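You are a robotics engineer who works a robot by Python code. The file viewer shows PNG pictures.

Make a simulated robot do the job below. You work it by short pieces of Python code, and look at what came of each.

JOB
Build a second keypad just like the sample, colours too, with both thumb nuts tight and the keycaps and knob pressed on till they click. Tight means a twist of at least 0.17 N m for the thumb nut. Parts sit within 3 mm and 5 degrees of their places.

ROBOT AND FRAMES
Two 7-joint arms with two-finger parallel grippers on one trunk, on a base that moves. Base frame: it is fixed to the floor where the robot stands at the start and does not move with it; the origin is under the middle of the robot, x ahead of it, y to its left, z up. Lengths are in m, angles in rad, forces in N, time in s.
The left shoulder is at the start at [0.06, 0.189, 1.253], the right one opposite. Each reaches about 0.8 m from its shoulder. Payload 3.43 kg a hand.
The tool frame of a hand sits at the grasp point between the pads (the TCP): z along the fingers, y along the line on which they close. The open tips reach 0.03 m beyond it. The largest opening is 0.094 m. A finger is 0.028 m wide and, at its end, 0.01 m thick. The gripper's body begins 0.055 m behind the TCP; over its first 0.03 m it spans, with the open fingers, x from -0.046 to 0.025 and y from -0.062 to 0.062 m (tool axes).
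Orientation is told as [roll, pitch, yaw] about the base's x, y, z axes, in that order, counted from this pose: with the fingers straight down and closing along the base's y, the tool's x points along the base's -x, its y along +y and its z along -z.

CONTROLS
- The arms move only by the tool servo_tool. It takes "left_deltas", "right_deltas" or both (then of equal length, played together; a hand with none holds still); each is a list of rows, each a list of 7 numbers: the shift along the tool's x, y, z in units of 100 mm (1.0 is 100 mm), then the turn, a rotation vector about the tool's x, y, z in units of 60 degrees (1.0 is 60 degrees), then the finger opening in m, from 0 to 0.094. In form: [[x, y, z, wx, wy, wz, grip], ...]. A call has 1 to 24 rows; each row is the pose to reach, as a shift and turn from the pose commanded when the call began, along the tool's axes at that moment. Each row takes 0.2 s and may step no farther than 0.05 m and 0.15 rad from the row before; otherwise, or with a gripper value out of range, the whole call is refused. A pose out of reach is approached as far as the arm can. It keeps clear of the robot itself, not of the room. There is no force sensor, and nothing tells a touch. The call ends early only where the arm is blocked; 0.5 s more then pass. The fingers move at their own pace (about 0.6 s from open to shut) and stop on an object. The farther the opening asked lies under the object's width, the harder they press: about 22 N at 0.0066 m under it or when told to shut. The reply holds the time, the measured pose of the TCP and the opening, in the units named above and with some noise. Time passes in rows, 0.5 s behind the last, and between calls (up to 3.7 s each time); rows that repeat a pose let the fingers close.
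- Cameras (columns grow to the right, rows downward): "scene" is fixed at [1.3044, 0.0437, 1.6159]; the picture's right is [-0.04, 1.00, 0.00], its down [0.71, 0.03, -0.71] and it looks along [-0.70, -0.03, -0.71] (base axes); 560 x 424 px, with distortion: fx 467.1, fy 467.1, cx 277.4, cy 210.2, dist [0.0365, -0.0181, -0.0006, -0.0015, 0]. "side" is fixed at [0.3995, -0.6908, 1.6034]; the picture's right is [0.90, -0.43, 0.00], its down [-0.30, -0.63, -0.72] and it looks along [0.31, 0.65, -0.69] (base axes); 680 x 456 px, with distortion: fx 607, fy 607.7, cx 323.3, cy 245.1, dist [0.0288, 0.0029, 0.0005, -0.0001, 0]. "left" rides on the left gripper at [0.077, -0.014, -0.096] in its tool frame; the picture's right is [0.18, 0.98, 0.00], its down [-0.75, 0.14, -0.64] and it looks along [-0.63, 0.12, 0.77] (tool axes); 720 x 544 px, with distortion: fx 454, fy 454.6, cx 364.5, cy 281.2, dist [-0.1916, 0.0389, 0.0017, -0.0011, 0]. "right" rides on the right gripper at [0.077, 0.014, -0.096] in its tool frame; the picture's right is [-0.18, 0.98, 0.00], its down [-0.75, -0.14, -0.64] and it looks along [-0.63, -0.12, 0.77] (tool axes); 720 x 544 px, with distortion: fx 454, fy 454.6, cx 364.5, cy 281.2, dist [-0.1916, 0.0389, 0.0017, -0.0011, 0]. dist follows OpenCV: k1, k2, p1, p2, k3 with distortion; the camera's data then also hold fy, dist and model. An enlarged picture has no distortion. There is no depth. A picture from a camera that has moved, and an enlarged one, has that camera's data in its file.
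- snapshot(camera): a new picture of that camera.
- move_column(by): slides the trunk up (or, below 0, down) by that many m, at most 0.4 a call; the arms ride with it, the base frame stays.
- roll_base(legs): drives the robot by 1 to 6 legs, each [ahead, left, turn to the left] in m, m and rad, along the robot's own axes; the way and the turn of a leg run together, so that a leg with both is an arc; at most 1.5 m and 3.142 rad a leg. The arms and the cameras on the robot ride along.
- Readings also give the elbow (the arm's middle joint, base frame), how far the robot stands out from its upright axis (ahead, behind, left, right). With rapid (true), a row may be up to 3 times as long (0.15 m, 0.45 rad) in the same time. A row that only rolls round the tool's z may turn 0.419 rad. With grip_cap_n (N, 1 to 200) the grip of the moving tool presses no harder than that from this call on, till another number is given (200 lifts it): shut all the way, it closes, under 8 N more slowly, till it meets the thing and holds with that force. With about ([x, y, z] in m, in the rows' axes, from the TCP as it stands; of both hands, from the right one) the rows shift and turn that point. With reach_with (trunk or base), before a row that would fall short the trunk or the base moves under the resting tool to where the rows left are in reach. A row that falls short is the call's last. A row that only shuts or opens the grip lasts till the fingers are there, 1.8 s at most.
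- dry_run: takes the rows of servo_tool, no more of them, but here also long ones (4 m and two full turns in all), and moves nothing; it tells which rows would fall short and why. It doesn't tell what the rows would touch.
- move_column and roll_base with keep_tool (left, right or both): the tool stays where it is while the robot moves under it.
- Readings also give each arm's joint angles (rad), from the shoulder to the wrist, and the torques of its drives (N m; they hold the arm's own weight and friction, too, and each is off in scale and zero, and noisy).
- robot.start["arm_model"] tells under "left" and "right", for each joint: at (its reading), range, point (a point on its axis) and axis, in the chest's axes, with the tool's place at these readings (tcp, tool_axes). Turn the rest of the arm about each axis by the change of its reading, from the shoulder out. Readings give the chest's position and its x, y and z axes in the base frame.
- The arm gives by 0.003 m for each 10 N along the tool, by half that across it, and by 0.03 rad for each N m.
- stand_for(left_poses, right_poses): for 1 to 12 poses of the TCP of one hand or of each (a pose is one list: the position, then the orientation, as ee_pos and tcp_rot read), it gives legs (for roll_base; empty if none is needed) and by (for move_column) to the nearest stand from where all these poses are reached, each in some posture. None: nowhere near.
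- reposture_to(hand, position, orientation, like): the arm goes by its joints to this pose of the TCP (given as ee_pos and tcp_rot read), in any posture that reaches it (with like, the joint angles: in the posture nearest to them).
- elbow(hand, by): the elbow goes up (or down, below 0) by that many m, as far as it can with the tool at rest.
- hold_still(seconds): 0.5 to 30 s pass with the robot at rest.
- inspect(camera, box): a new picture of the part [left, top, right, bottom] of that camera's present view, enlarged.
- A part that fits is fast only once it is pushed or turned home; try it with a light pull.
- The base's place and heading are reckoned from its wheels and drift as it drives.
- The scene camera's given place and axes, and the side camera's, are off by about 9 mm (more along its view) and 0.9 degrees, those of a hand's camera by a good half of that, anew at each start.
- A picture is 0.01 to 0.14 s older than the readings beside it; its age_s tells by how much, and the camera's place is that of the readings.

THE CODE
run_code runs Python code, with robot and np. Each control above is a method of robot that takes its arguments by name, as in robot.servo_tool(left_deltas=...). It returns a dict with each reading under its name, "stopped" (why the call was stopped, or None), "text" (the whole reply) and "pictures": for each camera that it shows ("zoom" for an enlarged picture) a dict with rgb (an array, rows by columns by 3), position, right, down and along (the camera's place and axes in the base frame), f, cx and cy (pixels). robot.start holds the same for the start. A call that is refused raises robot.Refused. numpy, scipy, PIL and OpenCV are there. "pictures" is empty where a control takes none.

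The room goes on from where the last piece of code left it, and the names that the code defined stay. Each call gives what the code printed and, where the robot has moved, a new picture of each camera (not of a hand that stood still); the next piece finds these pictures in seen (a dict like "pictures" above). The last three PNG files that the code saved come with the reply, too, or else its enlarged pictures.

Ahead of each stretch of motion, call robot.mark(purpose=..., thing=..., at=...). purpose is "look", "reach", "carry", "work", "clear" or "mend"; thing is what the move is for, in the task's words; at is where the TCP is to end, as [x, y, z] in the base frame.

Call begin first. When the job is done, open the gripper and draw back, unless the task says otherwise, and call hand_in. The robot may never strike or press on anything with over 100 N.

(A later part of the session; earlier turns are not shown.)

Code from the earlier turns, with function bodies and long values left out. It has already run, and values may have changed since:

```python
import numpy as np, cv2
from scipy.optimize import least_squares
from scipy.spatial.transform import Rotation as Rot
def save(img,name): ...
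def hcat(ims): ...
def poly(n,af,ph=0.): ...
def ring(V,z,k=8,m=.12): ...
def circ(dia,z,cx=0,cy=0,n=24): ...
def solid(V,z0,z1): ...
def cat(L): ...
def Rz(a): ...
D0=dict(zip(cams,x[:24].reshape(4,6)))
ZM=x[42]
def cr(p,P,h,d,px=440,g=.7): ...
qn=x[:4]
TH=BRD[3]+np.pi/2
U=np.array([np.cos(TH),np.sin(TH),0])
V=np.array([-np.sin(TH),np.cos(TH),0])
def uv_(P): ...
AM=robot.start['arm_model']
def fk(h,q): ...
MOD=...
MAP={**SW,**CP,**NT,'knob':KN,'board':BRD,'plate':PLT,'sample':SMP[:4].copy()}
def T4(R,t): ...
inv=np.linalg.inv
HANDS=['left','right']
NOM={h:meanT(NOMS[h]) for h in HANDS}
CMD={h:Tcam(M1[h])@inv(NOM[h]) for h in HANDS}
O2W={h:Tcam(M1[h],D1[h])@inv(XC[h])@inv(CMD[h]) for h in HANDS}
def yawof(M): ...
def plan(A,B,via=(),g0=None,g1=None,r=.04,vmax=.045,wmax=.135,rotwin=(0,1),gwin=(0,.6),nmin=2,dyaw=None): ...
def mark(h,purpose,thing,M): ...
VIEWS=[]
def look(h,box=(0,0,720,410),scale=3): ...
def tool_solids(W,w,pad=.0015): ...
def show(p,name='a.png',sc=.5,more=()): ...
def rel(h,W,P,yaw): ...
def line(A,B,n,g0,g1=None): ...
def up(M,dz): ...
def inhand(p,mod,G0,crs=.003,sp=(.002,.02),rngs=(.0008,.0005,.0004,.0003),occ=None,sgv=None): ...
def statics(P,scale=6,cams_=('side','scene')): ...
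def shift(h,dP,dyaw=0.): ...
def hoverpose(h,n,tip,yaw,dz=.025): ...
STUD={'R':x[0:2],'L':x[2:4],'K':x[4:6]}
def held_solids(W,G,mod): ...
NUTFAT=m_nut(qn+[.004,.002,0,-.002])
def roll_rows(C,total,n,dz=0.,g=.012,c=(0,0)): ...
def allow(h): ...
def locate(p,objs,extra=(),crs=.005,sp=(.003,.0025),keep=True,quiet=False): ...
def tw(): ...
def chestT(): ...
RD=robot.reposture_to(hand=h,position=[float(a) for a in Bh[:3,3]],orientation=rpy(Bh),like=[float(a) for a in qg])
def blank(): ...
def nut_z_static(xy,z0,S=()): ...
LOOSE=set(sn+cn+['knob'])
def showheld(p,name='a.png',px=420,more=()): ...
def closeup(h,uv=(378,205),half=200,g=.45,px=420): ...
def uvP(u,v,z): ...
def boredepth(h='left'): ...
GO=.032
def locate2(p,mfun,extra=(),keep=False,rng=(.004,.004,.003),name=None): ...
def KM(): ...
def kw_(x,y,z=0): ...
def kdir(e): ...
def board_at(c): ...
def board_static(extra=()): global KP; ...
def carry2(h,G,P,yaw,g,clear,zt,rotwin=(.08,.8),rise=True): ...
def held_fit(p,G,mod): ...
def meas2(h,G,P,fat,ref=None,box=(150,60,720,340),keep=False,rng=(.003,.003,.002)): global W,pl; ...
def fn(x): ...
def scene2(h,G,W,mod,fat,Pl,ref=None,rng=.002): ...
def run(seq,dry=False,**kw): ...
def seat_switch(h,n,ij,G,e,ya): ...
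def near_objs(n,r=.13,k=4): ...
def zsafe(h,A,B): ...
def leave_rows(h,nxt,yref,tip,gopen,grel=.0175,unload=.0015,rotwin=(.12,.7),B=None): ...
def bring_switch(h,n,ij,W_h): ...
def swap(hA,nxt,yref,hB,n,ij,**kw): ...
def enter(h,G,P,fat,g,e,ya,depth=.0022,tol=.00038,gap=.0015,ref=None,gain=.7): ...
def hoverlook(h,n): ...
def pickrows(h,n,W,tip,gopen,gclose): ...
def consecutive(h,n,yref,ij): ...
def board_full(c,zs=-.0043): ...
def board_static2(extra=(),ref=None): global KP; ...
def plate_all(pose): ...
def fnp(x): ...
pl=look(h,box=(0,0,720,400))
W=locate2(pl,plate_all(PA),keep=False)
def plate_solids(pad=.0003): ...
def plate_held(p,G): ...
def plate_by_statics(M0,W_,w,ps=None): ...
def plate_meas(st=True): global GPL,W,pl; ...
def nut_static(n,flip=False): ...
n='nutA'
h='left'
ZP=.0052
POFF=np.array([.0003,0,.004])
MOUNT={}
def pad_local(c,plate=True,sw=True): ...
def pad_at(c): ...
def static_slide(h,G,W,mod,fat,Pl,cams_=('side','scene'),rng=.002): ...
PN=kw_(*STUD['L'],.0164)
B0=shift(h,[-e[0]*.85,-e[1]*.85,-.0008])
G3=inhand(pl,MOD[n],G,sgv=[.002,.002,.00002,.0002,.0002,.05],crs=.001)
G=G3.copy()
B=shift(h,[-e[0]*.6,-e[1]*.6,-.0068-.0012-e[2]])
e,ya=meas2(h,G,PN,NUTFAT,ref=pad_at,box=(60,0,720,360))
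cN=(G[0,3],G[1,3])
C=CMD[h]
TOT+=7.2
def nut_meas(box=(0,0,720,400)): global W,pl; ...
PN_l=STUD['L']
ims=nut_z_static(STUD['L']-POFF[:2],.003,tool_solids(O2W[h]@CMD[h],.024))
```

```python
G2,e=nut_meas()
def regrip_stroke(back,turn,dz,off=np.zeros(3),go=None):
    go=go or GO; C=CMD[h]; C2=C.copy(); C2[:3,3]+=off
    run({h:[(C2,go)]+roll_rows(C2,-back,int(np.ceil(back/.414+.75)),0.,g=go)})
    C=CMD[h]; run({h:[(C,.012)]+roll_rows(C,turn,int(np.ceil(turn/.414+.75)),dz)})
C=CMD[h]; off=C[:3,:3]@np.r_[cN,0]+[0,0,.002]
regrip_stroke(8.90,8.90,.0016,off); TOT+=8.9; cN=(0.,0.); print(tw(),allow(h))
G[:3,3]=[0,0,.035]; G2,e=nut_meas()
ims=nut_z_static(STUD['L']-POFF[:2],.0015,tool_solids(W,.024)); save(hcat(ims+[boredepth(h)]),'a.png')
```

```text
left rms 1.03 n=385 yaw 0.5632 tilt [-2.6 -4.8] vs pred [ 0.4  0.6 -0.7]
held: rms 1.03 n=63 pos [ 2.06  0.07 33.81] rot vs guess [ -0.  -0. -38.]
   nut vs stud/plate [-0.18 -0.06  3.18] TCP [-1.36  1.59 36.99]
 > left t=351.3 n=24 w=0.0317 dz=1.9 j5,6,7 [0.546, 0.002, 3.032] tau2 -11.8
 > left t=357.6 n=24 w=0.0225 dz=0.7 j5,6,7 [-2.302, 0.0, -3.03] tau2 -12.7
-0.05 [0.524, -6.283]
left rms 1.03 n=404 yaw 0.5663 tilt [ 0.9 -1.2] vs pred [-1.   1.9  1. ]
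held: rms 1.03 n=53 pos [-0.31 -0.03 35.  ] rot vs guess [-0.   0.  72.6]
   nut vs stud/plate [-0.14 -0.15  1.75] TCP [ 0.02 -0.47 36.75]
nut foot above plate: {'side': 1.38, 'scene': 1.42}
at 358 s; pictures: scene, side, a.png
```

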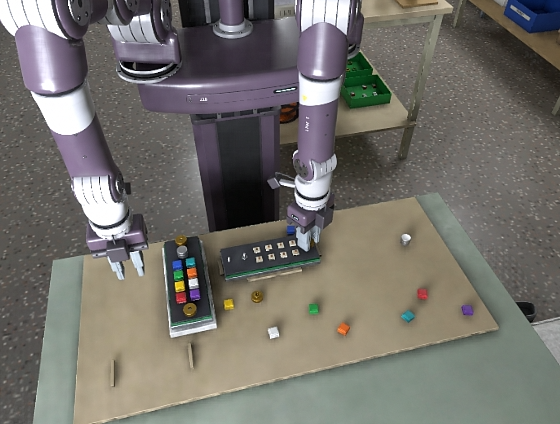

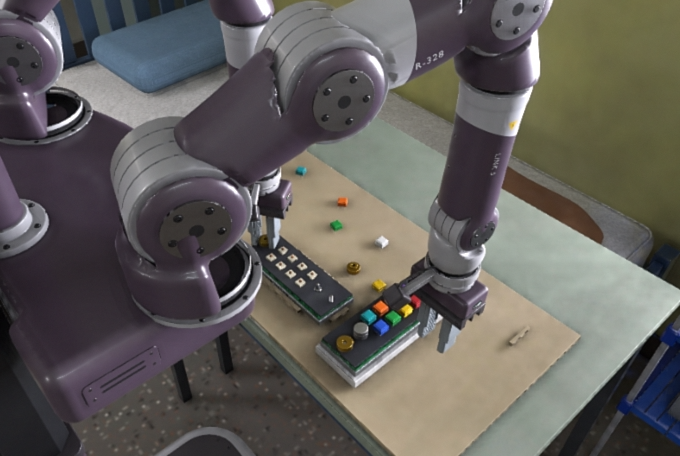

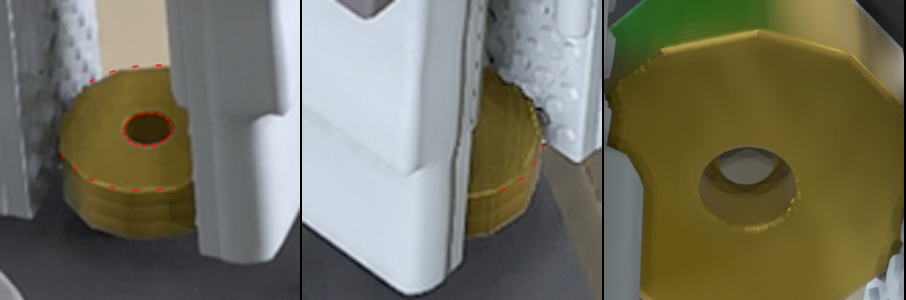

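```python
regrip_stroke(8.90,7.6,.0014,np.array([0,0,.0002])); TOT+=7.6; print(tw(),allow(h))
ims=nut_z_static(STUD['L']-POFF[:2],.0003,tool_solids(O2W[h]@CMD[h],.024)); save(hcat(ims+[boredepth(h)]),'a.png')
```

```text
> left t=364.4 n=24 w=0.0318 dz=2.3 j5,6,7 [0.541, 0.002, 3.03] tau2 -12.2
 > left t=370.0 n=21 w=0.0223 dz=0.8 j5,6,7 [-0.998, -0.002, -3.032] tau2 -10.6
-0.02 [1.745, -6.283]
nut foot above plate: {'side': 0.06, 'scene': 1.94}
at 370 s; pictures: scene, left, side, a.png
```

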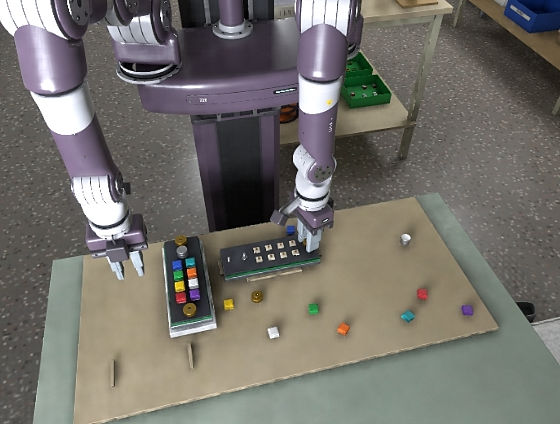

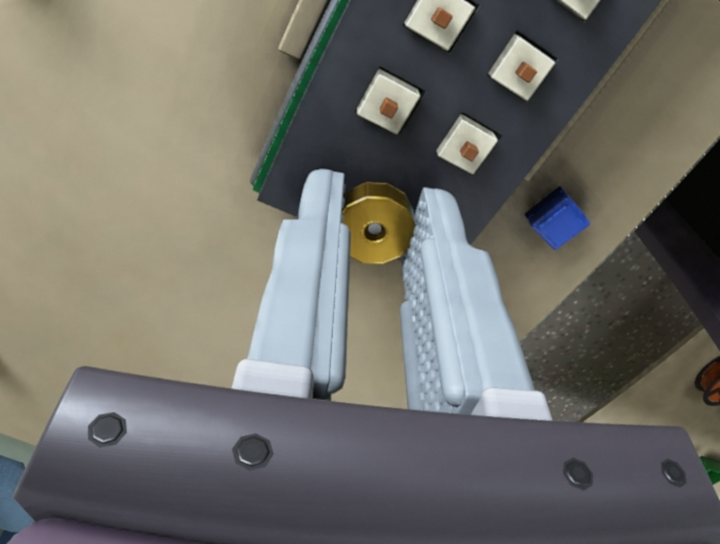

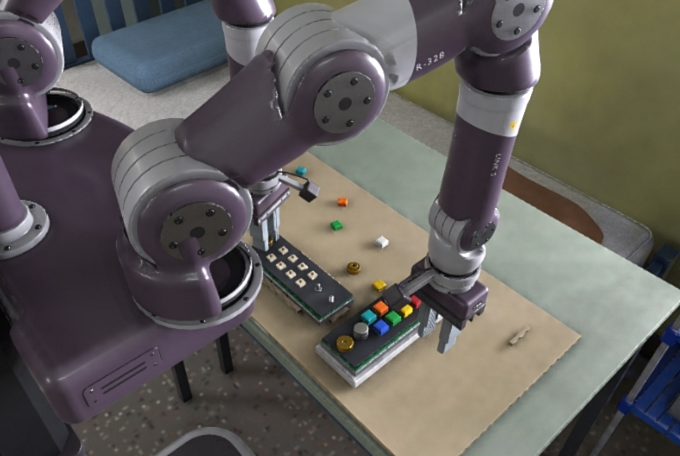

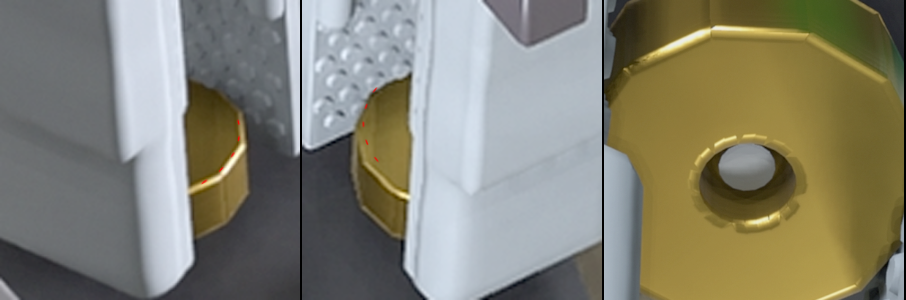

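```python
C=CMD[h]; run({h:[(C,GO)]+roll_rows(C,-7.33,19,0.,g=GO)}); t0=tw(); print('free torque',t0)
C=CMD[h]; run({h:[(C,.012)]+roll_rows(C,.6,3,.0001)}); TOT+=.6; print(tw(),RD['left_joint torques'])
for k in range(4):
    if tw()<-.2 or RD[h+'_width']>.0236: break
    C=CMD[h]; run({h:roll_rows(C,.35,2,.00005)}); TOT+=.35; print(tw(),RD['left_joint torques'])
save(boredepth(h),'a.png')
```

```text
> left t=374.6 n=20 w=0.0326 dz=1.9 j5,6,7 [2.365, 0.003, 0.941] tau2 -11.8
free torque -0.07
 > left t=376.1 n=4 w=0.0232 dz=1.6 j5,6,7 [2.044, -0.002, 0.658] tau2 -12.7
-0.09 [0.15, -12.67, -6.73, -2.45, 0.2, 0.19, -0.09]
 > left t=377.0 n=2 w=0.0226 dz=1.5 j5,6,7 [1.859, 0.002, 0.494] tau2 -11.6
-0.07 [0.88, -11.64, -6.22, -2.18, 0.21, 0.13, -0.07]
 > left t=377.9 n=2 w=0.0226 dz=1.6 j5,6,7 [1.674, 0.003, 0.33] tau2 -12.3
-0.13 [1.46, -12.31, -6.62, -1.8, 0.1, -0.43, -0.13]
 > left t=378.7 n=2 w=0.0226 dz=1.5 j5,6,7 [1.485, 0.003, 0.164] tau2 -13.9
-0.11 [1.55, -13.92, -7.06, -3.33, 0.17, -0.59, -0.11]
 > left t=379.4 n=2 w=0.0226 dz=1.5 j5,6,7 [1.302, 0.003, 0.0] tau2 -12.3
-0.22 [1.59, -12.33, -6.47, -1.91, 0.07, -0.52, -0.22]
at 379 s; pictures: scene, left, side, a.png
```

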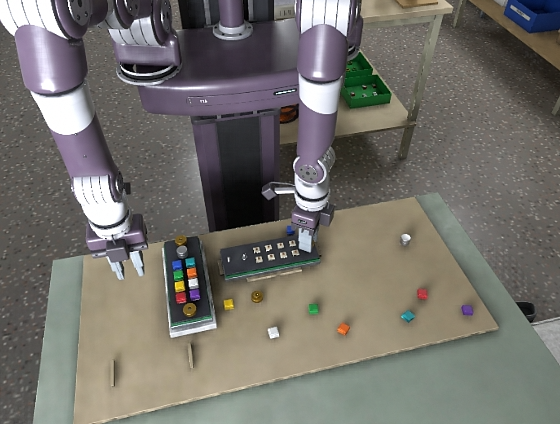

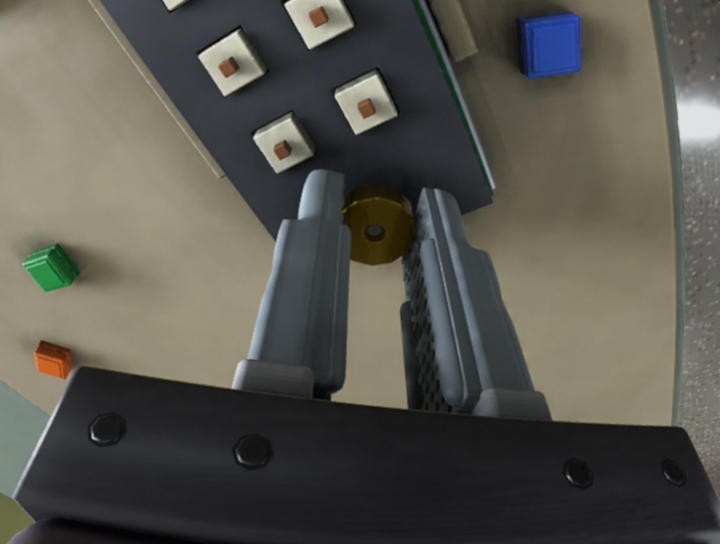

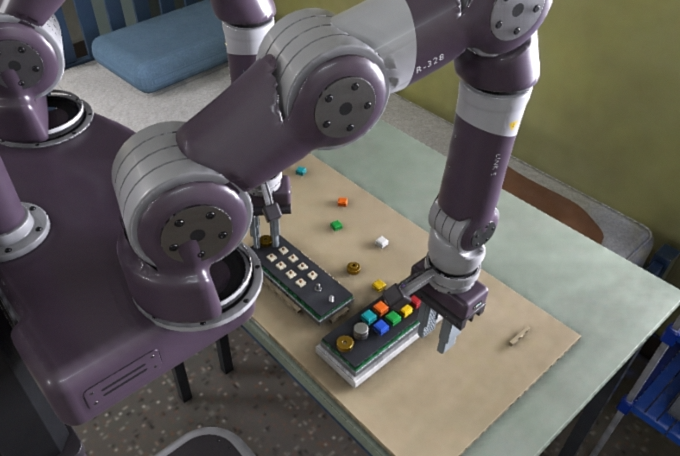

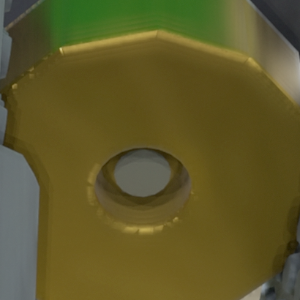

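```python
r_=robot.snapshot(camera='left'); print([k for k in r_.keys()])
def twm(k=8):
    v=[robot.snapshot(camera='scene').get(h+'_joint torques') for _ in range(k)]
    return (np.mean([a[6] for a in v]),np.std([a[6] for a in v])) if v[0] is not None else (tw(),0)
print(twm())
for k in range(5):
    C=CMD[h]; run({h:roll_rows(C,.15,1,.00002)}); TOT+=.15; t_=twm(); print(tw(),t_,RD['left_joint torques'])
    if t_[0]<-.33: break
save(boredepth(h),'a.png')
```

```text
['stopped', 'text', 'taken', 'pictures']
(-0.22, 0)
 > left t=380.0 n=1 w=0.0226 dz=1.6 j5,6,7 [1.222, 0.005, -0.07] tau2 -13.5
-0.26 (-0.26, 0) [1.07, -13.51, -6.65, -2.6, -0.03, -0.48, -0.26]
 > left t=380.6 n=1 w=0.0228 dz=1.6 j5,6,7 [1.145, 0.005, -0.14] tau2 -12.3
-0.41 (-0.41, 0) [0.86, -12.3, -5.96, -2.01, -0.17, -0.56, -0.41]
at 381 s; pictures: scene, left, side, a.png
```

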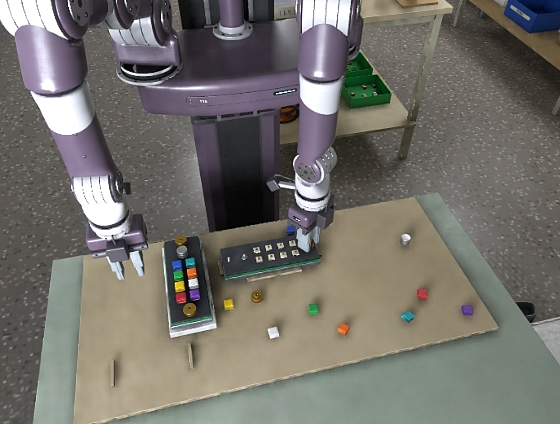

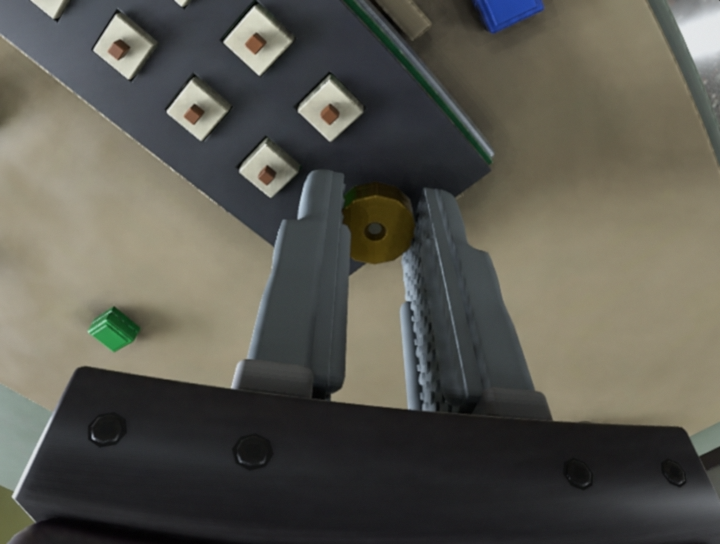

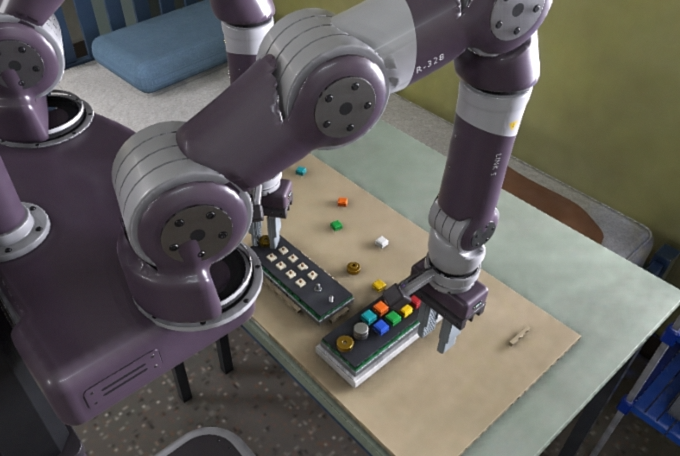

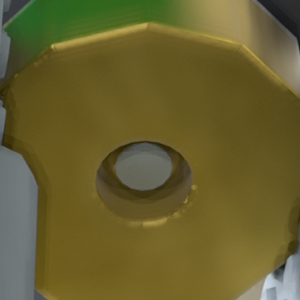

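```python
for hh in HANDS:
    q=np.array(RD[hh+'_joint angles']); R_,t_,pts=fk(hh,q); Tc=chestT(); P_=(Tc[:3,:3]@pts.T).T+Tc[:3,3]; tt=Tc[:3,:3]@t_+Tc[:3,3]
    print(hh,q); print(np.round([uv_(p) for p in P_],3),np.round(uv_(tt),3),np.round(uv_(CMD[hh][:3,3]),3),round(yawof(CMD[hh])-TH,2))
print(RD['trunk travel left (down, up)'],RD['chest axes'])
ZZ=np.array([0,0,1.])
def HP(P,z,x): z=np.array(z,float); x=np.array(x,float); x=x-z*(x@z); x/=np.linalg.norm(x); return T4(np.c_[x,np.cross(z,x),z],P)
def ik_free(h,M,q0,wq=None):
    rg=np.array(AM[h]['range']); Tt=inv(chestT())@M; q0=np.array(q0,float); wq=np.array([1,1,1,1,.3,.3,.1]) if wq is None else wq
    def r(q): R,t,_=fk(h,q); return np.r_[(t-Tt[:3,3])*1000,Rot.from_matrix(R@Tt[:3,:3].T).as_rotvec()*500,(q-q0)*wq]
    s=least_squares(r,np.clip(q0,rg[:,0]+.02,rg[:,1]-.02),bounds=(rg[:,0]+.01,rg[:,1]-.01)); return s.x,np.linalg.norm(s.fun[:6])
for hh,sg in (('left',1),('right',-1)):
    for z in (.98,1.05):
        for j5,j6 in ((1.57,-1.4),(-1.57,-1.4),(1.57,.8),(-1.57,.8)):
            q0=np.array(RD[hh+'_joint angles']); q0[4:]=[j5,j6,0]
            M=HP(uvP(.70,-.19+sg*.035,z),-sg*V,ZZ); q,err=min((ik_free(hh,M,np.r_[q0[:6],a]) for a in (-1.5,0,1.5)),key=lambda a:a[1])
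            el=chestT()[:3,:3]@fk(hh,q)[2][3]+chestT()[:3,3]
            print(hh,z,(j5,j6),np.round(q,2),'err %.2f'%err,'elbow',np.round(uv_(el),2))
```

```text
left [-0.372  0.642  0.969  1.525  1.145  0.005 -0.14 ]
[[ 0.374 -0.004  1.159]
 [ 0.374 -0.004  1.259]
 [ 0.463 -0.04   1.386]
 [ 0.608 -0.099  1.345]
 [ 0.641 -0.112  1.259]
 [ 0.642 -0.113  1.075]
 [ 0.642 -0.113  1.005]] [ 0.642 -0.114  0.87 ] [ 0.643 -0.115  0.87 ] 0.61
right [ 0.314  1.002  0.024  2.131 -0.176 -0.014 -0.143]
[[ 0.369 -0.382  1.159]
 [ 0.369 -0.382  1.259]
 [ 0.496 -0.425  1.344]
 [ 0.642 -0.475  1.397]
 [ 0.673 -0.485  1.31 ]
 [ 0.67  -0.484  1.126]
 [ 0.67  -0.484  1.056]] [ 0.67  -0.483  0.921] [ 0.674 -0.48   0.921] -0.0
[-0.831, 0.159] [[0.963, 0.2694, -0.0019], [-0.2694, 0.963, 0.001], [0.0021, -0.0004, 1.0]]
left 0.98 (1.57, -1.4) [ 0.18  0.98  1.09  0.92 -1.73 -1.6  -2.99] err 0.01 elbow [0.63 0.04 1.24]
left 0.98 (-1.57, -1.4) [ 0.18  0.98  1.09  0.92 -1.73 -1.6  -2.99] err 0.01 elbow [0.63 0.04 1.24]
left 0.98 (1.57, 0.8) [ 0.82  1.64 -0.21  2.49  1.08  0.95 -0.68] err 230.76 elbow [0.6  0.23 1.24]
left 0.98 (-1.57, 0.8) [ 0.18  0.98  1.09  0.92 -1.73 -1.6  -2.99] err 0.01 elbow [0.63 0.04 1.24]
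left 1.05 (1.57, -1.4) [ 0.18  0.73  1.04  1.22 -1.73 -1.6  -2.99] err 0.00 elbow [0.63 0.04 1.31]
left 1.05 (-1.57, -1.4) [ 0.18  0.73  1.04  1.22 -1.73 -1.6  -2.99] err 0.00 elbow [0.63 0.04 1.31]
left 1.05 (1.57, 0.8) [ 0.84  1.44 -0.05  2.56  1.07  0.95 -0.69] err 231.23 elbow [0.59 0.23 1.28]
left 1.05 (-1.57, 0.8) [ 0.18  0.73  1.04  1.22 -1.73 -1.6  -2.99] err 0.00 elbow [0.63 0.04 1.31]
right 0.98 (1.57, -1.4) [ 0.78  1.64 -0.22  2.49  1.09  0.95 -0.68] err 236.51 elbow [ 0.59 -0.61  1.24]
right 0.98 (-1.57, -1.4) [ 0.13  1.    1.04  0.95 -1.71 -1.59 -2.99] err 0.02 elbow [ 0.63 -0.42  1.24]
right 0.98 (1.57, 0.8) [ 0.78  1.64 -0.22  2.49  1.09  0.95 -0.68] err 236.51 elbow [ 0.59 -0.61  1.24]
right 0.98 (-1.57, 0.8) [ 0.13  1.    1.04  0.95 -1.71 -1.59 -2.99] err 0.02 elbow [ 0.63 -0.42  1.24]
right 1.05 (1.57, -1.4) [ 0.8   1.44 -0.05  2.56  1.08  0.95 -0.7 ] err 237.11 elbow [ 0.59 -0.62  1.27]
right 1.05 (-1.57, -1.4) [ 0.13  0.76  0.99  1.24 -1.71 -1.59 -2.99] err 0.02 elbow [ 0.63 -0.42  1.31]
right 1.05 (1.57, 0.8) [ 0.8   1.44 -0.05  2.56  1.08  0.95 -0.7 ] err 237.11 elbow [ 0.59 -0.62  1.27]
right 1.05 (-1.57, 0.8) [ 0.13  0.76  0.99  1.24 -1.71 -1.59 -2.99] err 0.02 elbow [ 0.63 -0.42  1.31]
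at 381 s; pictures: none, as the robot has not moved
```

```python
V_=poly(12,qn[0]); hh_=qn[1]; HW=hh_-qn[3]
MNB=(*cat([ring(V_,0,3,.25),ring(V_,HW,3,.25),circ(.0138,hh_,n=20),circ(.0138,HW,n=20)]),[solid(V_,0,HW-.0002),solid(poly(24,.0135),HW-.001,hh_-.0002)])
MOD['nutBf']=MNB; MAP['nutBf']=MAP['nutB'].copy(); n='nutBf'; h='left'
MOUNT['nutA']=((np.zeros((0,3)),np.zeros((0,3)),NUTFAT[2]),0.,np.r_[STUD['L'],ZP],None)
A=CMD[h]; y0=yawof(A); A1=up(A,.036); A1=T4(Rz(-.75)@A1[:3,:3],A1[:3,3])
B=hoverpose(h,n,HW+.0003,TH-.85)
s=[(A,.032)]+plan(A,B,via=[np.r_[A[:2,3],A[2,3]+.036],np.r_[B[:2,3],A[2,3]+.036]],g0=.032,g1=.026,r=.02,vmax=.035,wmax=.14,rotwin=(.0,.36),gwin=(.45,.9))
SHL=uvP(.374,-.004,0)
for M,g in s: print(np.round(uv_(M[:3,3]),3),round(yawof(M)-TH,2),round(np.linalg.norm((M[:3,3]-SHL)[:2]),3),round(g,3))
r_=run({h:s},dry=True); print(r_['text'][:400])
```

```text
[ 0.643 -0.115  0.87 ] 0.61 0.291 0.032
[ 0.643 -0.115  0.873] 0.55 0.291 0.032
[ 0.643 -0.115  0.879] 0.43 0.291 0.032
[ 0.643 -0.115  0.886] 0.3 0.291 0.032
[ 0.643 -0.116  0.893] 0.17 0.291 0.032
[ 0.645 -0.118  0.899] 0.04 0.294 0.032
[ 0.648 -0.122  0.904] -0.09 0.298 0.032
[ 0.651 -0.128  0.906] -0.23 0.304 0.032
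[ 0.655 -0.133  0.906] -0.36 0.31 0.032
[ 0.659 -0.139  0.906] -0.49 0.316 0.032
[ 0.663 -0.145  0.906] -0.62 0.322 0.032
[ 0.667 -0.15   0.906] -0.75 0.328 0.032
[ 0.674 -0.161  0.906] -0.85 0.339 0.032
[ 0.693 -0.188  0.906] -0.85 0.368 0.026
[ 0.712 -0.215  0.906] -0.85 0.398 0.026
[ 0.73  -0.242  0.902] -0.85 0.428 0.026
[ 0.734 -0.248  0.883] -0.85 0.435 0.026
[ 0.734 -0.248  0.874] -0.85 0.435 0.026
every row is in reach
at 381 s; pictures: scene, side
```

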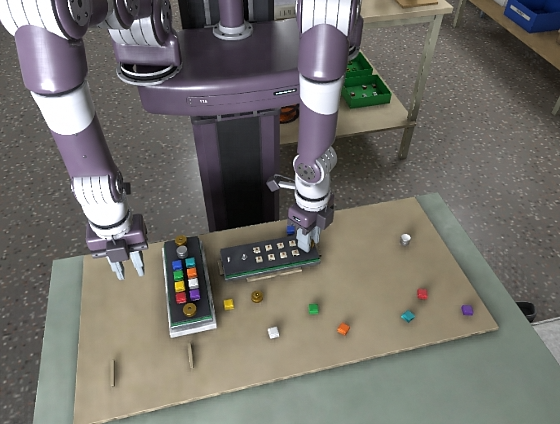

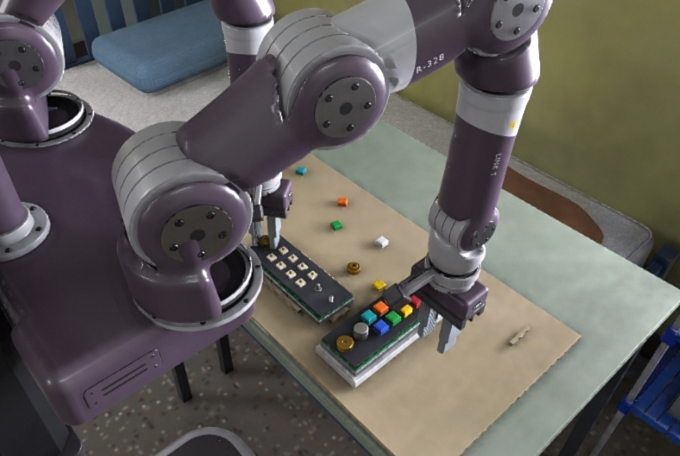

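```python
mark(h,'mend','the tipped thumb nut, to turn it right side up',up(B,-.025)); run({h:s})
p,Wn=hoverlook(h,n); show(p,'a.png'); print(uv_(MAP[n][:3]),MAP[n][3]-TH,uv_(Wn[:3,3]))
ims=board_static2(tool_solids(Wn,.03),ref=pad_at); save(hcat(ims),'b.png')
```

```text
> left t=384.9 n=18 w=0.0255 dz=0.6 j5,6,7 [-0.005, 0.316, -0.253] tau2 -17.1
left fit rms 1.13 n=280 tool [ 0.7733 -0.0235  0.8777] yaw-TH -0.8548 tilt [-0.1 -3.2] vs pred [0.6  1.04 0.37] [-0.6 -1.1 -3.3]
held: rms 1.00 n=76 pos [-1.35 -0.7  64.62] rot vs guess [ -0.1   0.  -33.1]
[ 0.7356 -0.2426  0.8131] 0.11063147063877604 [ 0.7351 -0.2411  0.8777]
board moved (u,v,yaw) [-0.09 -1.22] -3.9 rms 1.00 KP [ 0.644  -0.1957  0.8315] -1.577939318816577
at 385 s; pictures: scene, left, side, a.png, b.png
```

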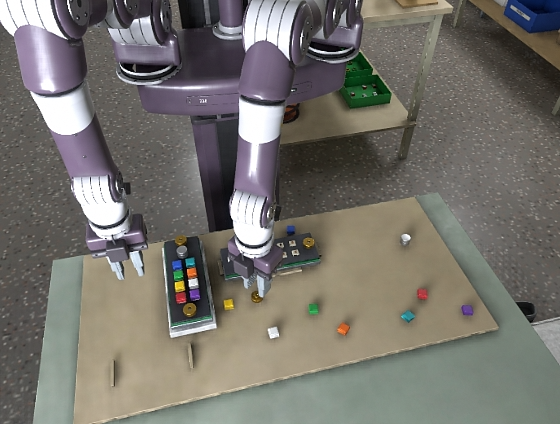

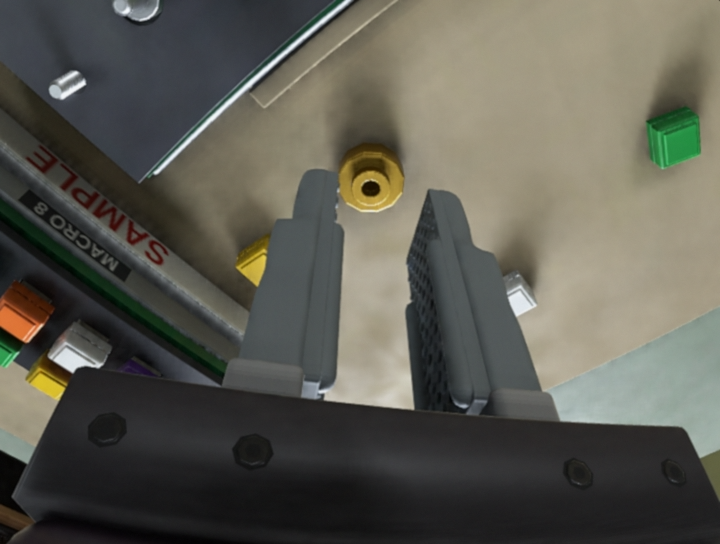

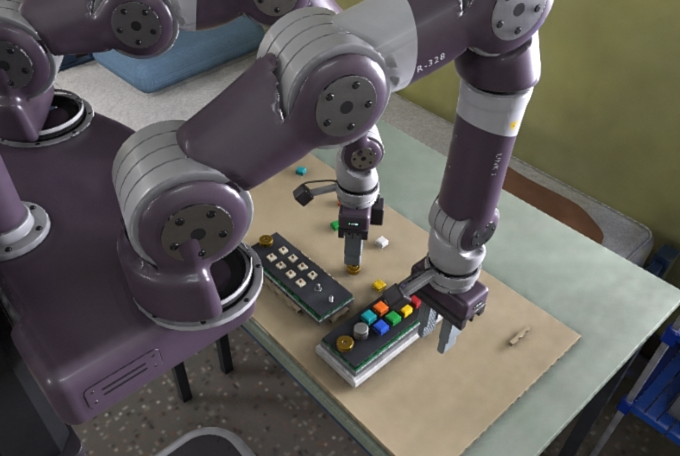

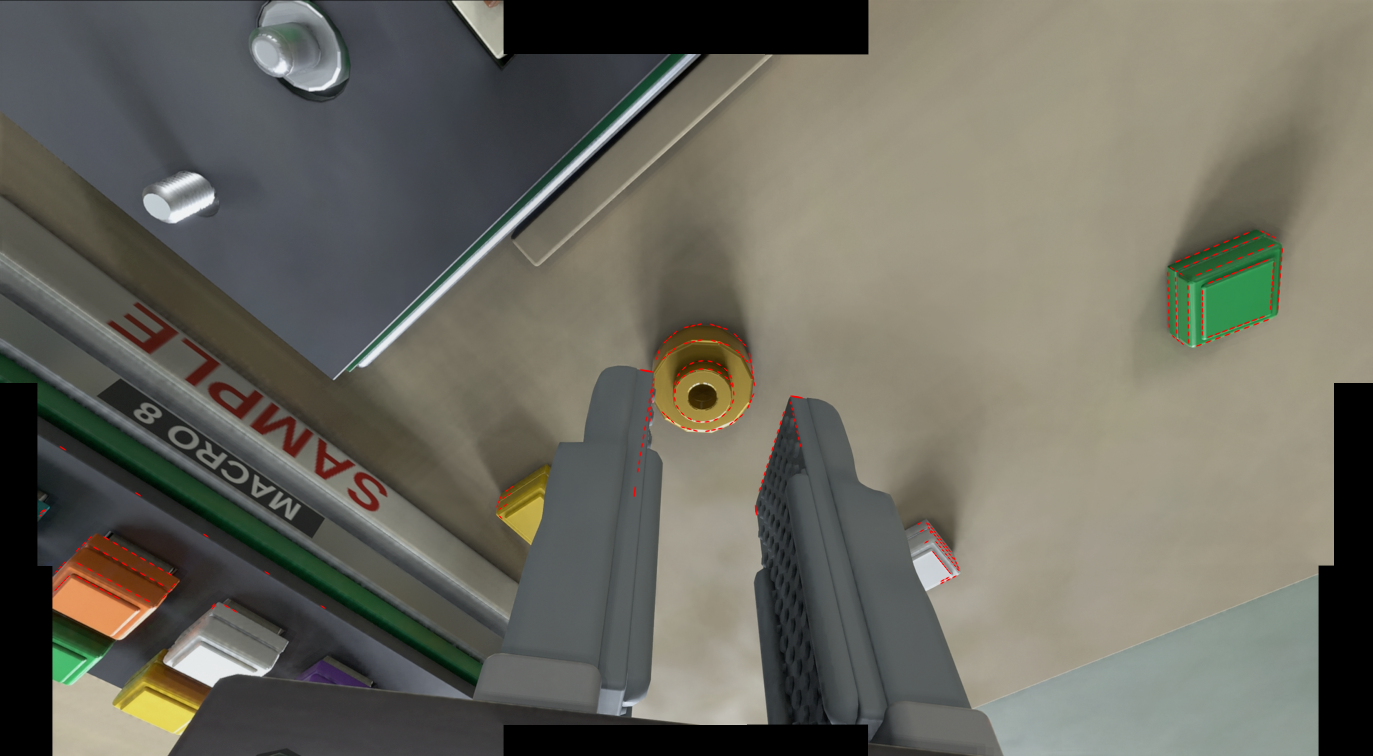

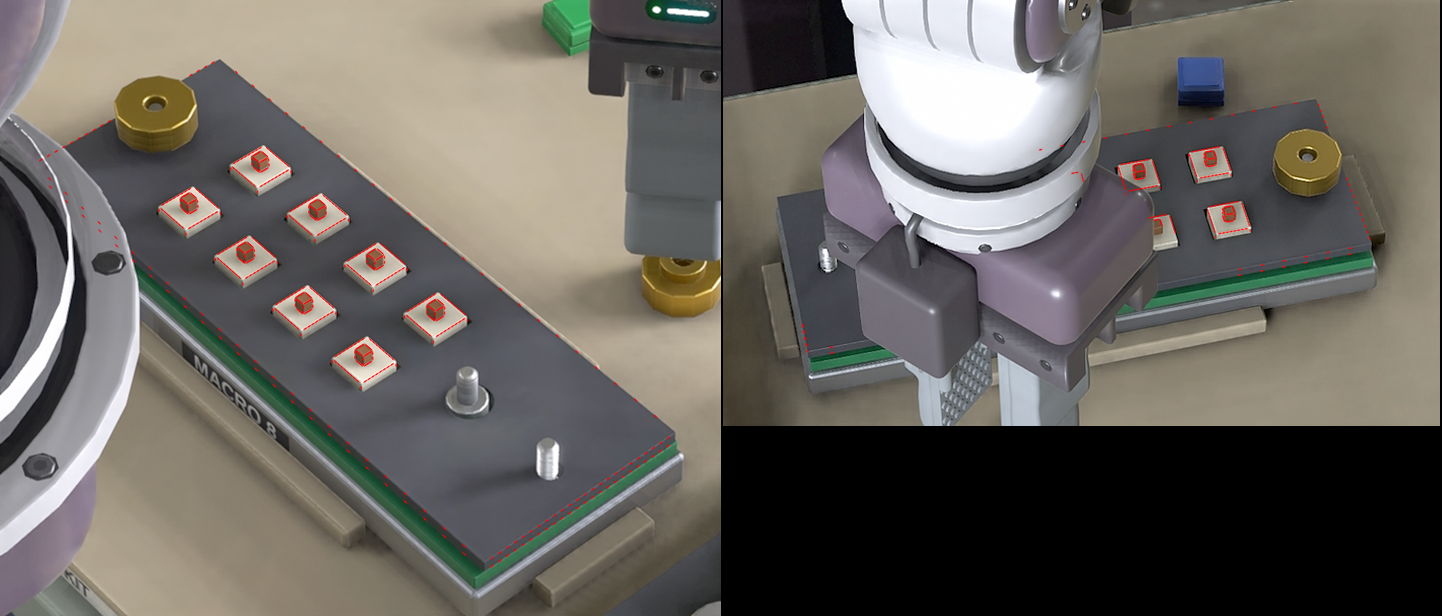

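```python
def reg(a,b,box):
    l,t,r,bb=box; A_=cv2.cvtColor(a[t:bb,l:r],cv2.COLOR_RGB2GRAY).astype(np.float32); B_=cv2.cvtColor(b[t:bb,l:r],cv2.COLOR_RGB2GRAY).astype(np.float32)
    w=np.eye(2,3,dtype=np.float32); cc,w=cv2.findTransformECC(A_,B_,w,cv2.MOTION_TRANSLATION,(3,100,1e-5),None,3); return np.round(w[:,2],2),round(cc,3)
s0=robot.start['pictures']; now={c:robot.snapshot(camera=c)['pictures'][c]['rgb'] for c in ('scene','side')}
for nm,bx in dict(floor=(470,90,550,170),shelf=(490,0,558,50),floorL=(2,180,50,250),matcorner=(470,310,520,345),tablecornerL=(40,248,90,290),rail=(100,350,128,395),sample=(160,290,222,342),purple=(458,300,478,320)).items():
    try: print('scene',nm,reg(s0['scene']['rgb'],now['scene'],bx))
    except Exception as ex: print(nm,'fail')
for nm,bx in dict(chair=(470,150,610,230),bench=(90,20,200,90),matcorner=(550,315,600,360),rail=(500,320,540,352),tablecorner=(640,260,679,320),sample=(315,330,380,390)).items():
    try: print('side',nm,reg(s0['side']['rgb'],now['side'],bx))
    except Exception as ex: print(nm,'fail')
save(hcat([s0['scene']['rgb'],now['scene']]),'a.png')
```

```text
scene floor (array([-0.01,  0.02], dtype=float32), 0.999)
scene shelf (array([-0.  , -0.03], dtype=float32), 0.999)
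scene floorL (array([ 0.01, -0.  ], dtype=float32), 0.991)
scene matcorner (array([-0.6 , -0.03], dtype=float32), 0.892)
scene tablecornerL (array([-0.15,  0.05], dtype=float32), 0.973)
scene rail (array([-3.94, -0.38], dtype=float32), 0.458)
scene sample (array([-0.64,  0.72], dtype=float32), 0.817)
scene purple (array([-0.4 , -0.15], dtype=float32), 0.773)
side chair (array([30.26, 17.  ], dtype=float32), 0.954)
bench fail
side matcorner (array([0.04, 0.32], dtype=float32), 0.73)
side rail (array([-22.24,  18.17], dtype=float32), 0.358)
side tablecorner (array([0.04, 0.01], dtype=float32), 1.0)
side sample (array([0.46, 0.41], dtype=float32), 0.963)
at 385 s; pictures: a.png
```

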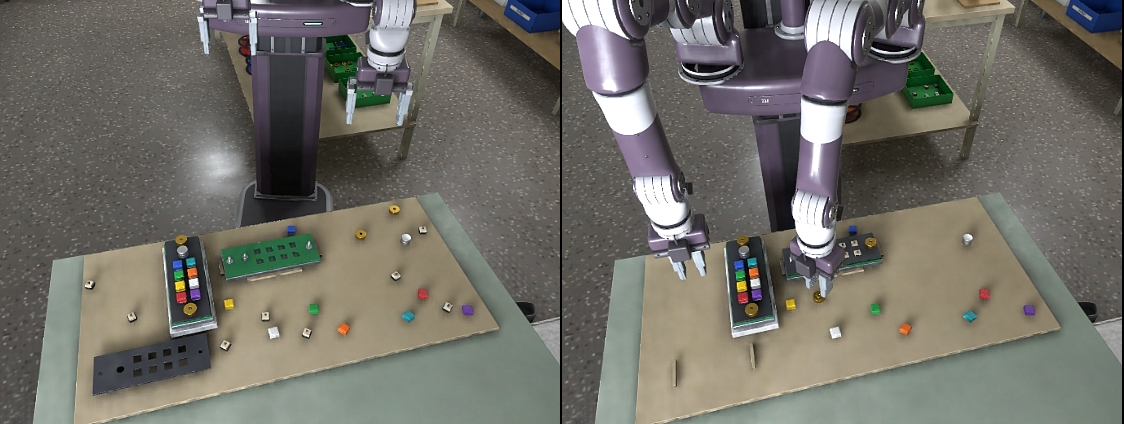

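```python
dM=-.00125*V
for k in list(LOOSE)+['sample','nutBf','nutB']: MAP[k]=MAP[k]+np.r_[dM,0]
Wn=Wn.copy(); Wn[:3,3]+=dM; VIEWS[-1]['meas']=VIEWS[-1]['meas'].copy(); VIEWS[-1]['meas'][:3,3]+=dM
B=rel(h,Wn,MAP[n][:3]+[0,0,.03+HW+.0002],yawof(Wn))
run({h:line(CMD[h],B,4,.024)+[(B,.024)]})
pg=look(h,box=(0,0,720,400)); Wg=locate(pg,[n]+near_objs(n,.2,5),crs=.003,keep=False); print('tips over wheel %.2f'%((Wg[2,3]-.03-ZM-HW)*1e3),np.round((inv(Wg)@np.r_[MAP[n][:3],1])[:3]*1e3,2))
zz=statics(MAP[n][:3]+[0,0,.006]); save(hcat([closeup(h,px=420)]+[cr(z,MAP[n][:3]+[0,0,.01],.025,D0[c],420) for c,z in zz.items()]),'a.png')
```

```text
> left t=386.1 n=5 w=0.0235 dz=0.0 j5,6,7 [-0.005, 0.305, -0.253] tau2 -17.3
left fit rms 1.00 n=222 tool [ 0.7743 -0.0246  0.8514] yaw-TH -0.8535 tilt [ 3.3 -0.5] vs pred [1.67 0.51 1.07] [ 1.   0.3 -0.4]
tips over wheel -0.54 [-1.05 -1.07 38.25]
at 386 s; pictures: scene, left, side, a.png
```

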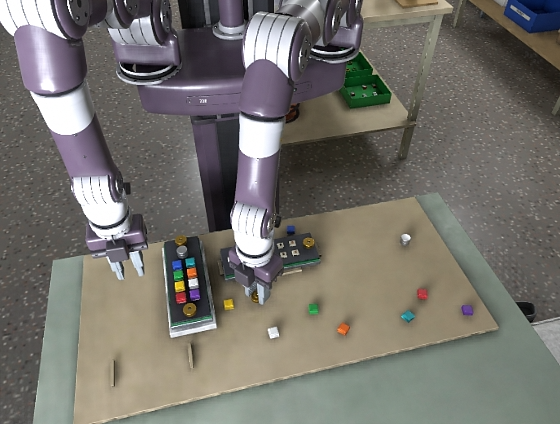

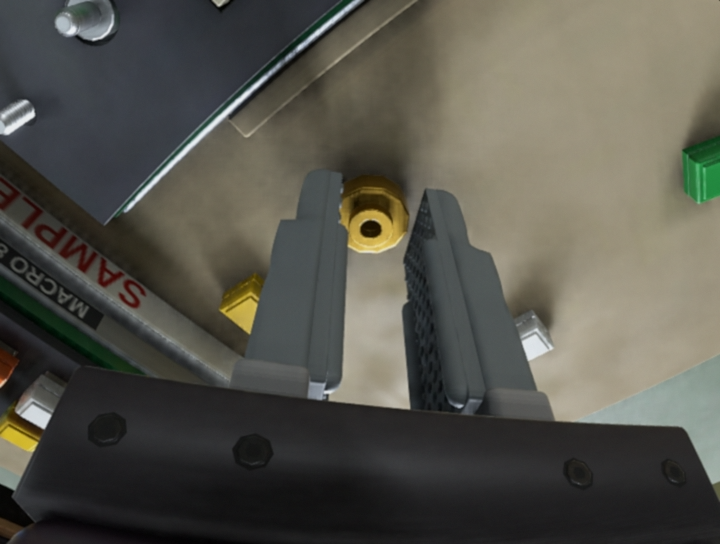

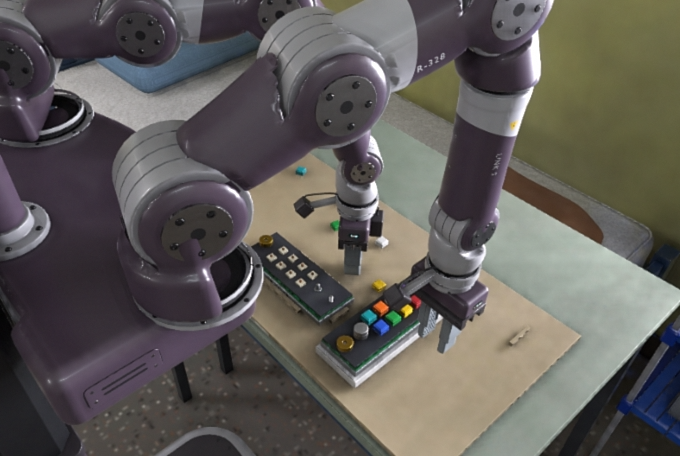

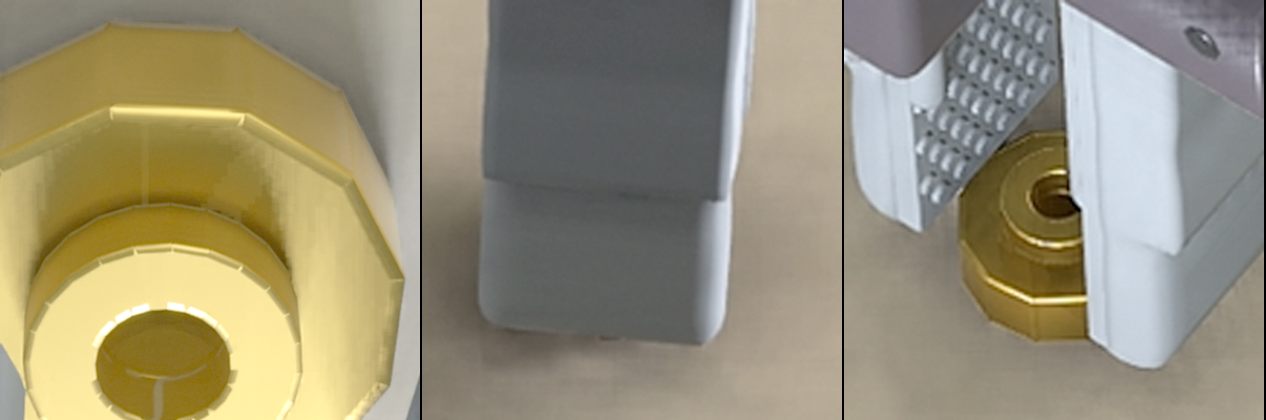

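```python
C=CMD[h]; B=C@T4(np.eye(3),[-.0007,-.0008,-.0011]); run({h:[(B,.024),(B,.004)]})
pg=look(h,box=(0,0,720,400)); Wg=locate(pg,near_objs(n,.2,5),crs=.003,keep=False); print('tips over wheel %.2f'%((Wg[2,3]-.03-ZM-HW)*1e3))
G0=inv(Wg)@T4(Rz(MAP[n][3]),MAP[n][:3]); G0[:3,:3]=Rz(np.arctan2(G0[1,0],G0[0,0]))@np.diag([1,-1,-1.])
GF=inhand(pg,MOD[n],G0,sgv=[.002,.002,.0005,.0002,.0002,.1],crs=.002); im1=showheld(pg,None)
zz=statics(MAP[n][:3]+[0,0,.006]); save(hcat([im1]+[cr(z,MAP[n][:3]+[0,0,.01],.025,D0[c],420) for c,z in zz.items()]),'a.png')
```

```text
> left t=386.7 n=2 w=0.0131 dz=0.5 j5,6,7 [-0.007, 0.311, -0.25] tau2 -17.3
left fit rms 1.08 n=228 tool [ 0.7745 -0.026   0.8523] yaw-TH -0.8546 tilt [3.1 1.5] vs pred [ 0.32 -0.75 -0.46] [ 2.   1.  -1.5]
tips over wheel 0.37
held: rms 0.96 n=41 pos [-0.32 -0.29 39.26] rot vs guess [  -0.    -0.  -166.3]
at 387 s; pictures: scene, left, side, a.png
```

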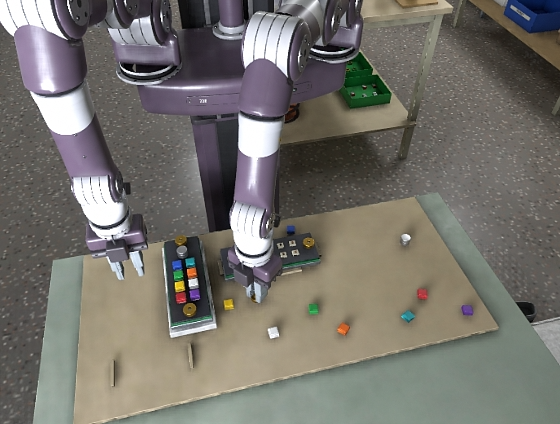

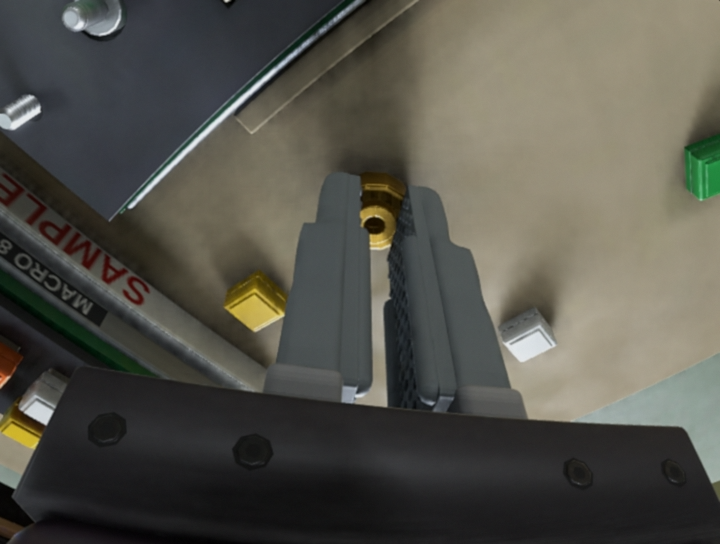

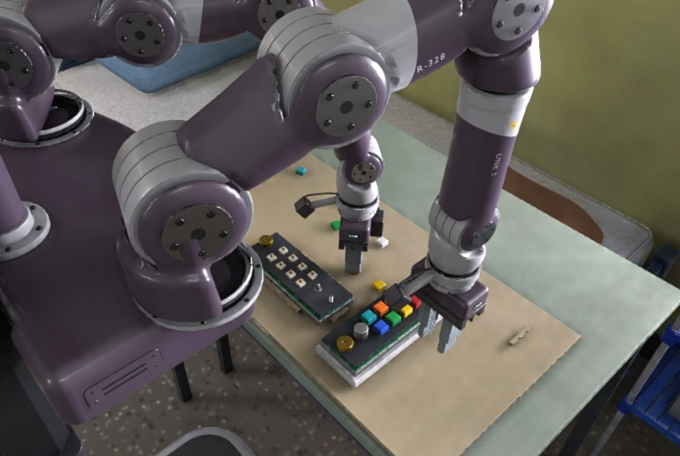

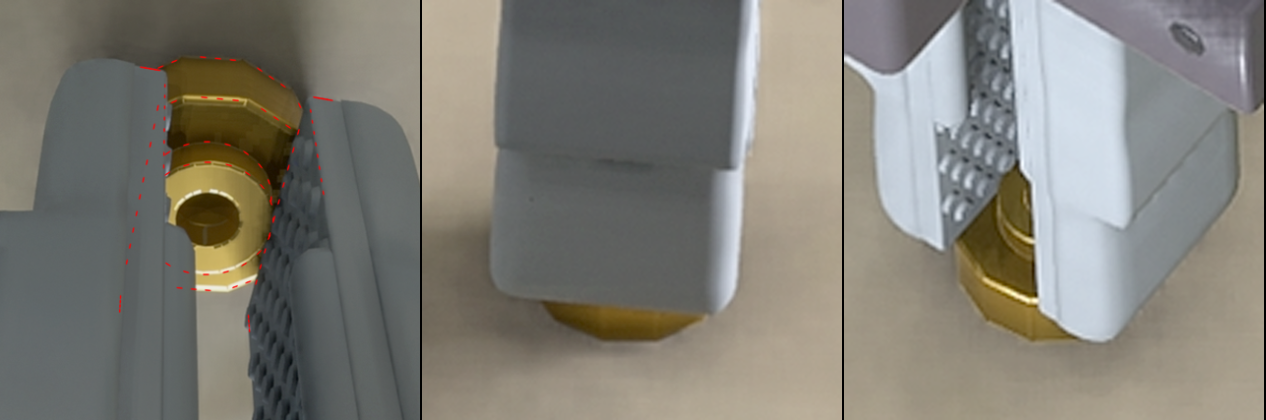

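```python
Q=uvP(.70,-.19,1.0)
AL=CMD['left']; AR=CMD['right']
BL=T4(AL[:3,:3],uvP(.715,-.19,.985)); BR=T4(AR[:3,:3],uvP(.675,-.47,1.0))
sL=plan(AL,BL,via=[np.r_[AL[:2,3],.91]],g0=.004,g1=.004,r=.03,vmax=.04); sR=line(AR,BR,len(sL),.036)
mark('left','mend','the tipped thumb nut: pass it to the other hand, to turn it over',BL); run({'left':sL,'right':sR})
opts={}
for hh,sg,off in (('left',1,.0393),('right',-1,-.0236-.028)):
    for xs in (1,-1):
        M=HP(Q+V*off,-sg*V,xs*U); q0=np.array(RD[hh+'_joint angles']); q0[:4]=[.15,.9,1.05,1.0]; q0[4:6]=[-1.7,-1.6]
        q,err=min((ik_free(hh,M,np.r_[q0[:6],a]) for a in (-1.5,1.5)),key=lambda a:a[1]); opts[hh,xs]=(M,q); print(hh,xs,np.round(q,2),round(err,2),'now',RD[hh+'_joint angles'])
pg=look('left',box=(200,100,560,330)); GF2=inhand(pg,MOD[n],GF,sgv=[.002,.002,.0005,.01,.01,.1],crs=.001); showheld(pg,'a.png')
```

```text
> left t=389.0 n=6 w=0.0127 dz=-1.2 j5,6,7 [0.0, 0.318, -0.36] tau2 -14.3
 > right t=389.0 n=6 w=0.0360 dz=1.8 j5,6,7 [0.023, 0.143, -0.316] tau2 -11.7
left 1 [ 0.19  0.91  1.07  1.02 -1.75 -1.6  -1.43] 0.0 now [-0.483, 0.927, -0.103, 1.995, 0.0, 0.318, -0.36]
left -1 [ 0.19  0.91  1.07  1.02 -1.75 -1.6   1.71] 0.0 now [-0.483, 0.927, -0.103, 1.995, 0.0, 0.318, -0.36]
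right 1 [ 0.18  0.92  1.06  1.   -1.76 -1.6  -1.41] 0.0 now [0.279, 0.796, -0.073, 2.279, 0.023, 0.143, -0.316]
right -1 [ 0.18  0.92  1.06  1.   -1.76 -1.6   1.73] 0.0 now [0.279, 0.796, -0.073, 2.279, 0.023, 0.143, -0.316]
held: rms 0.92 n=40 pos [ 0.05 -0.26 38.78] rot vs guess [  2.8  15.5 -56.1]
at 389 s; pictures: scene, right, left, side, a.png
```

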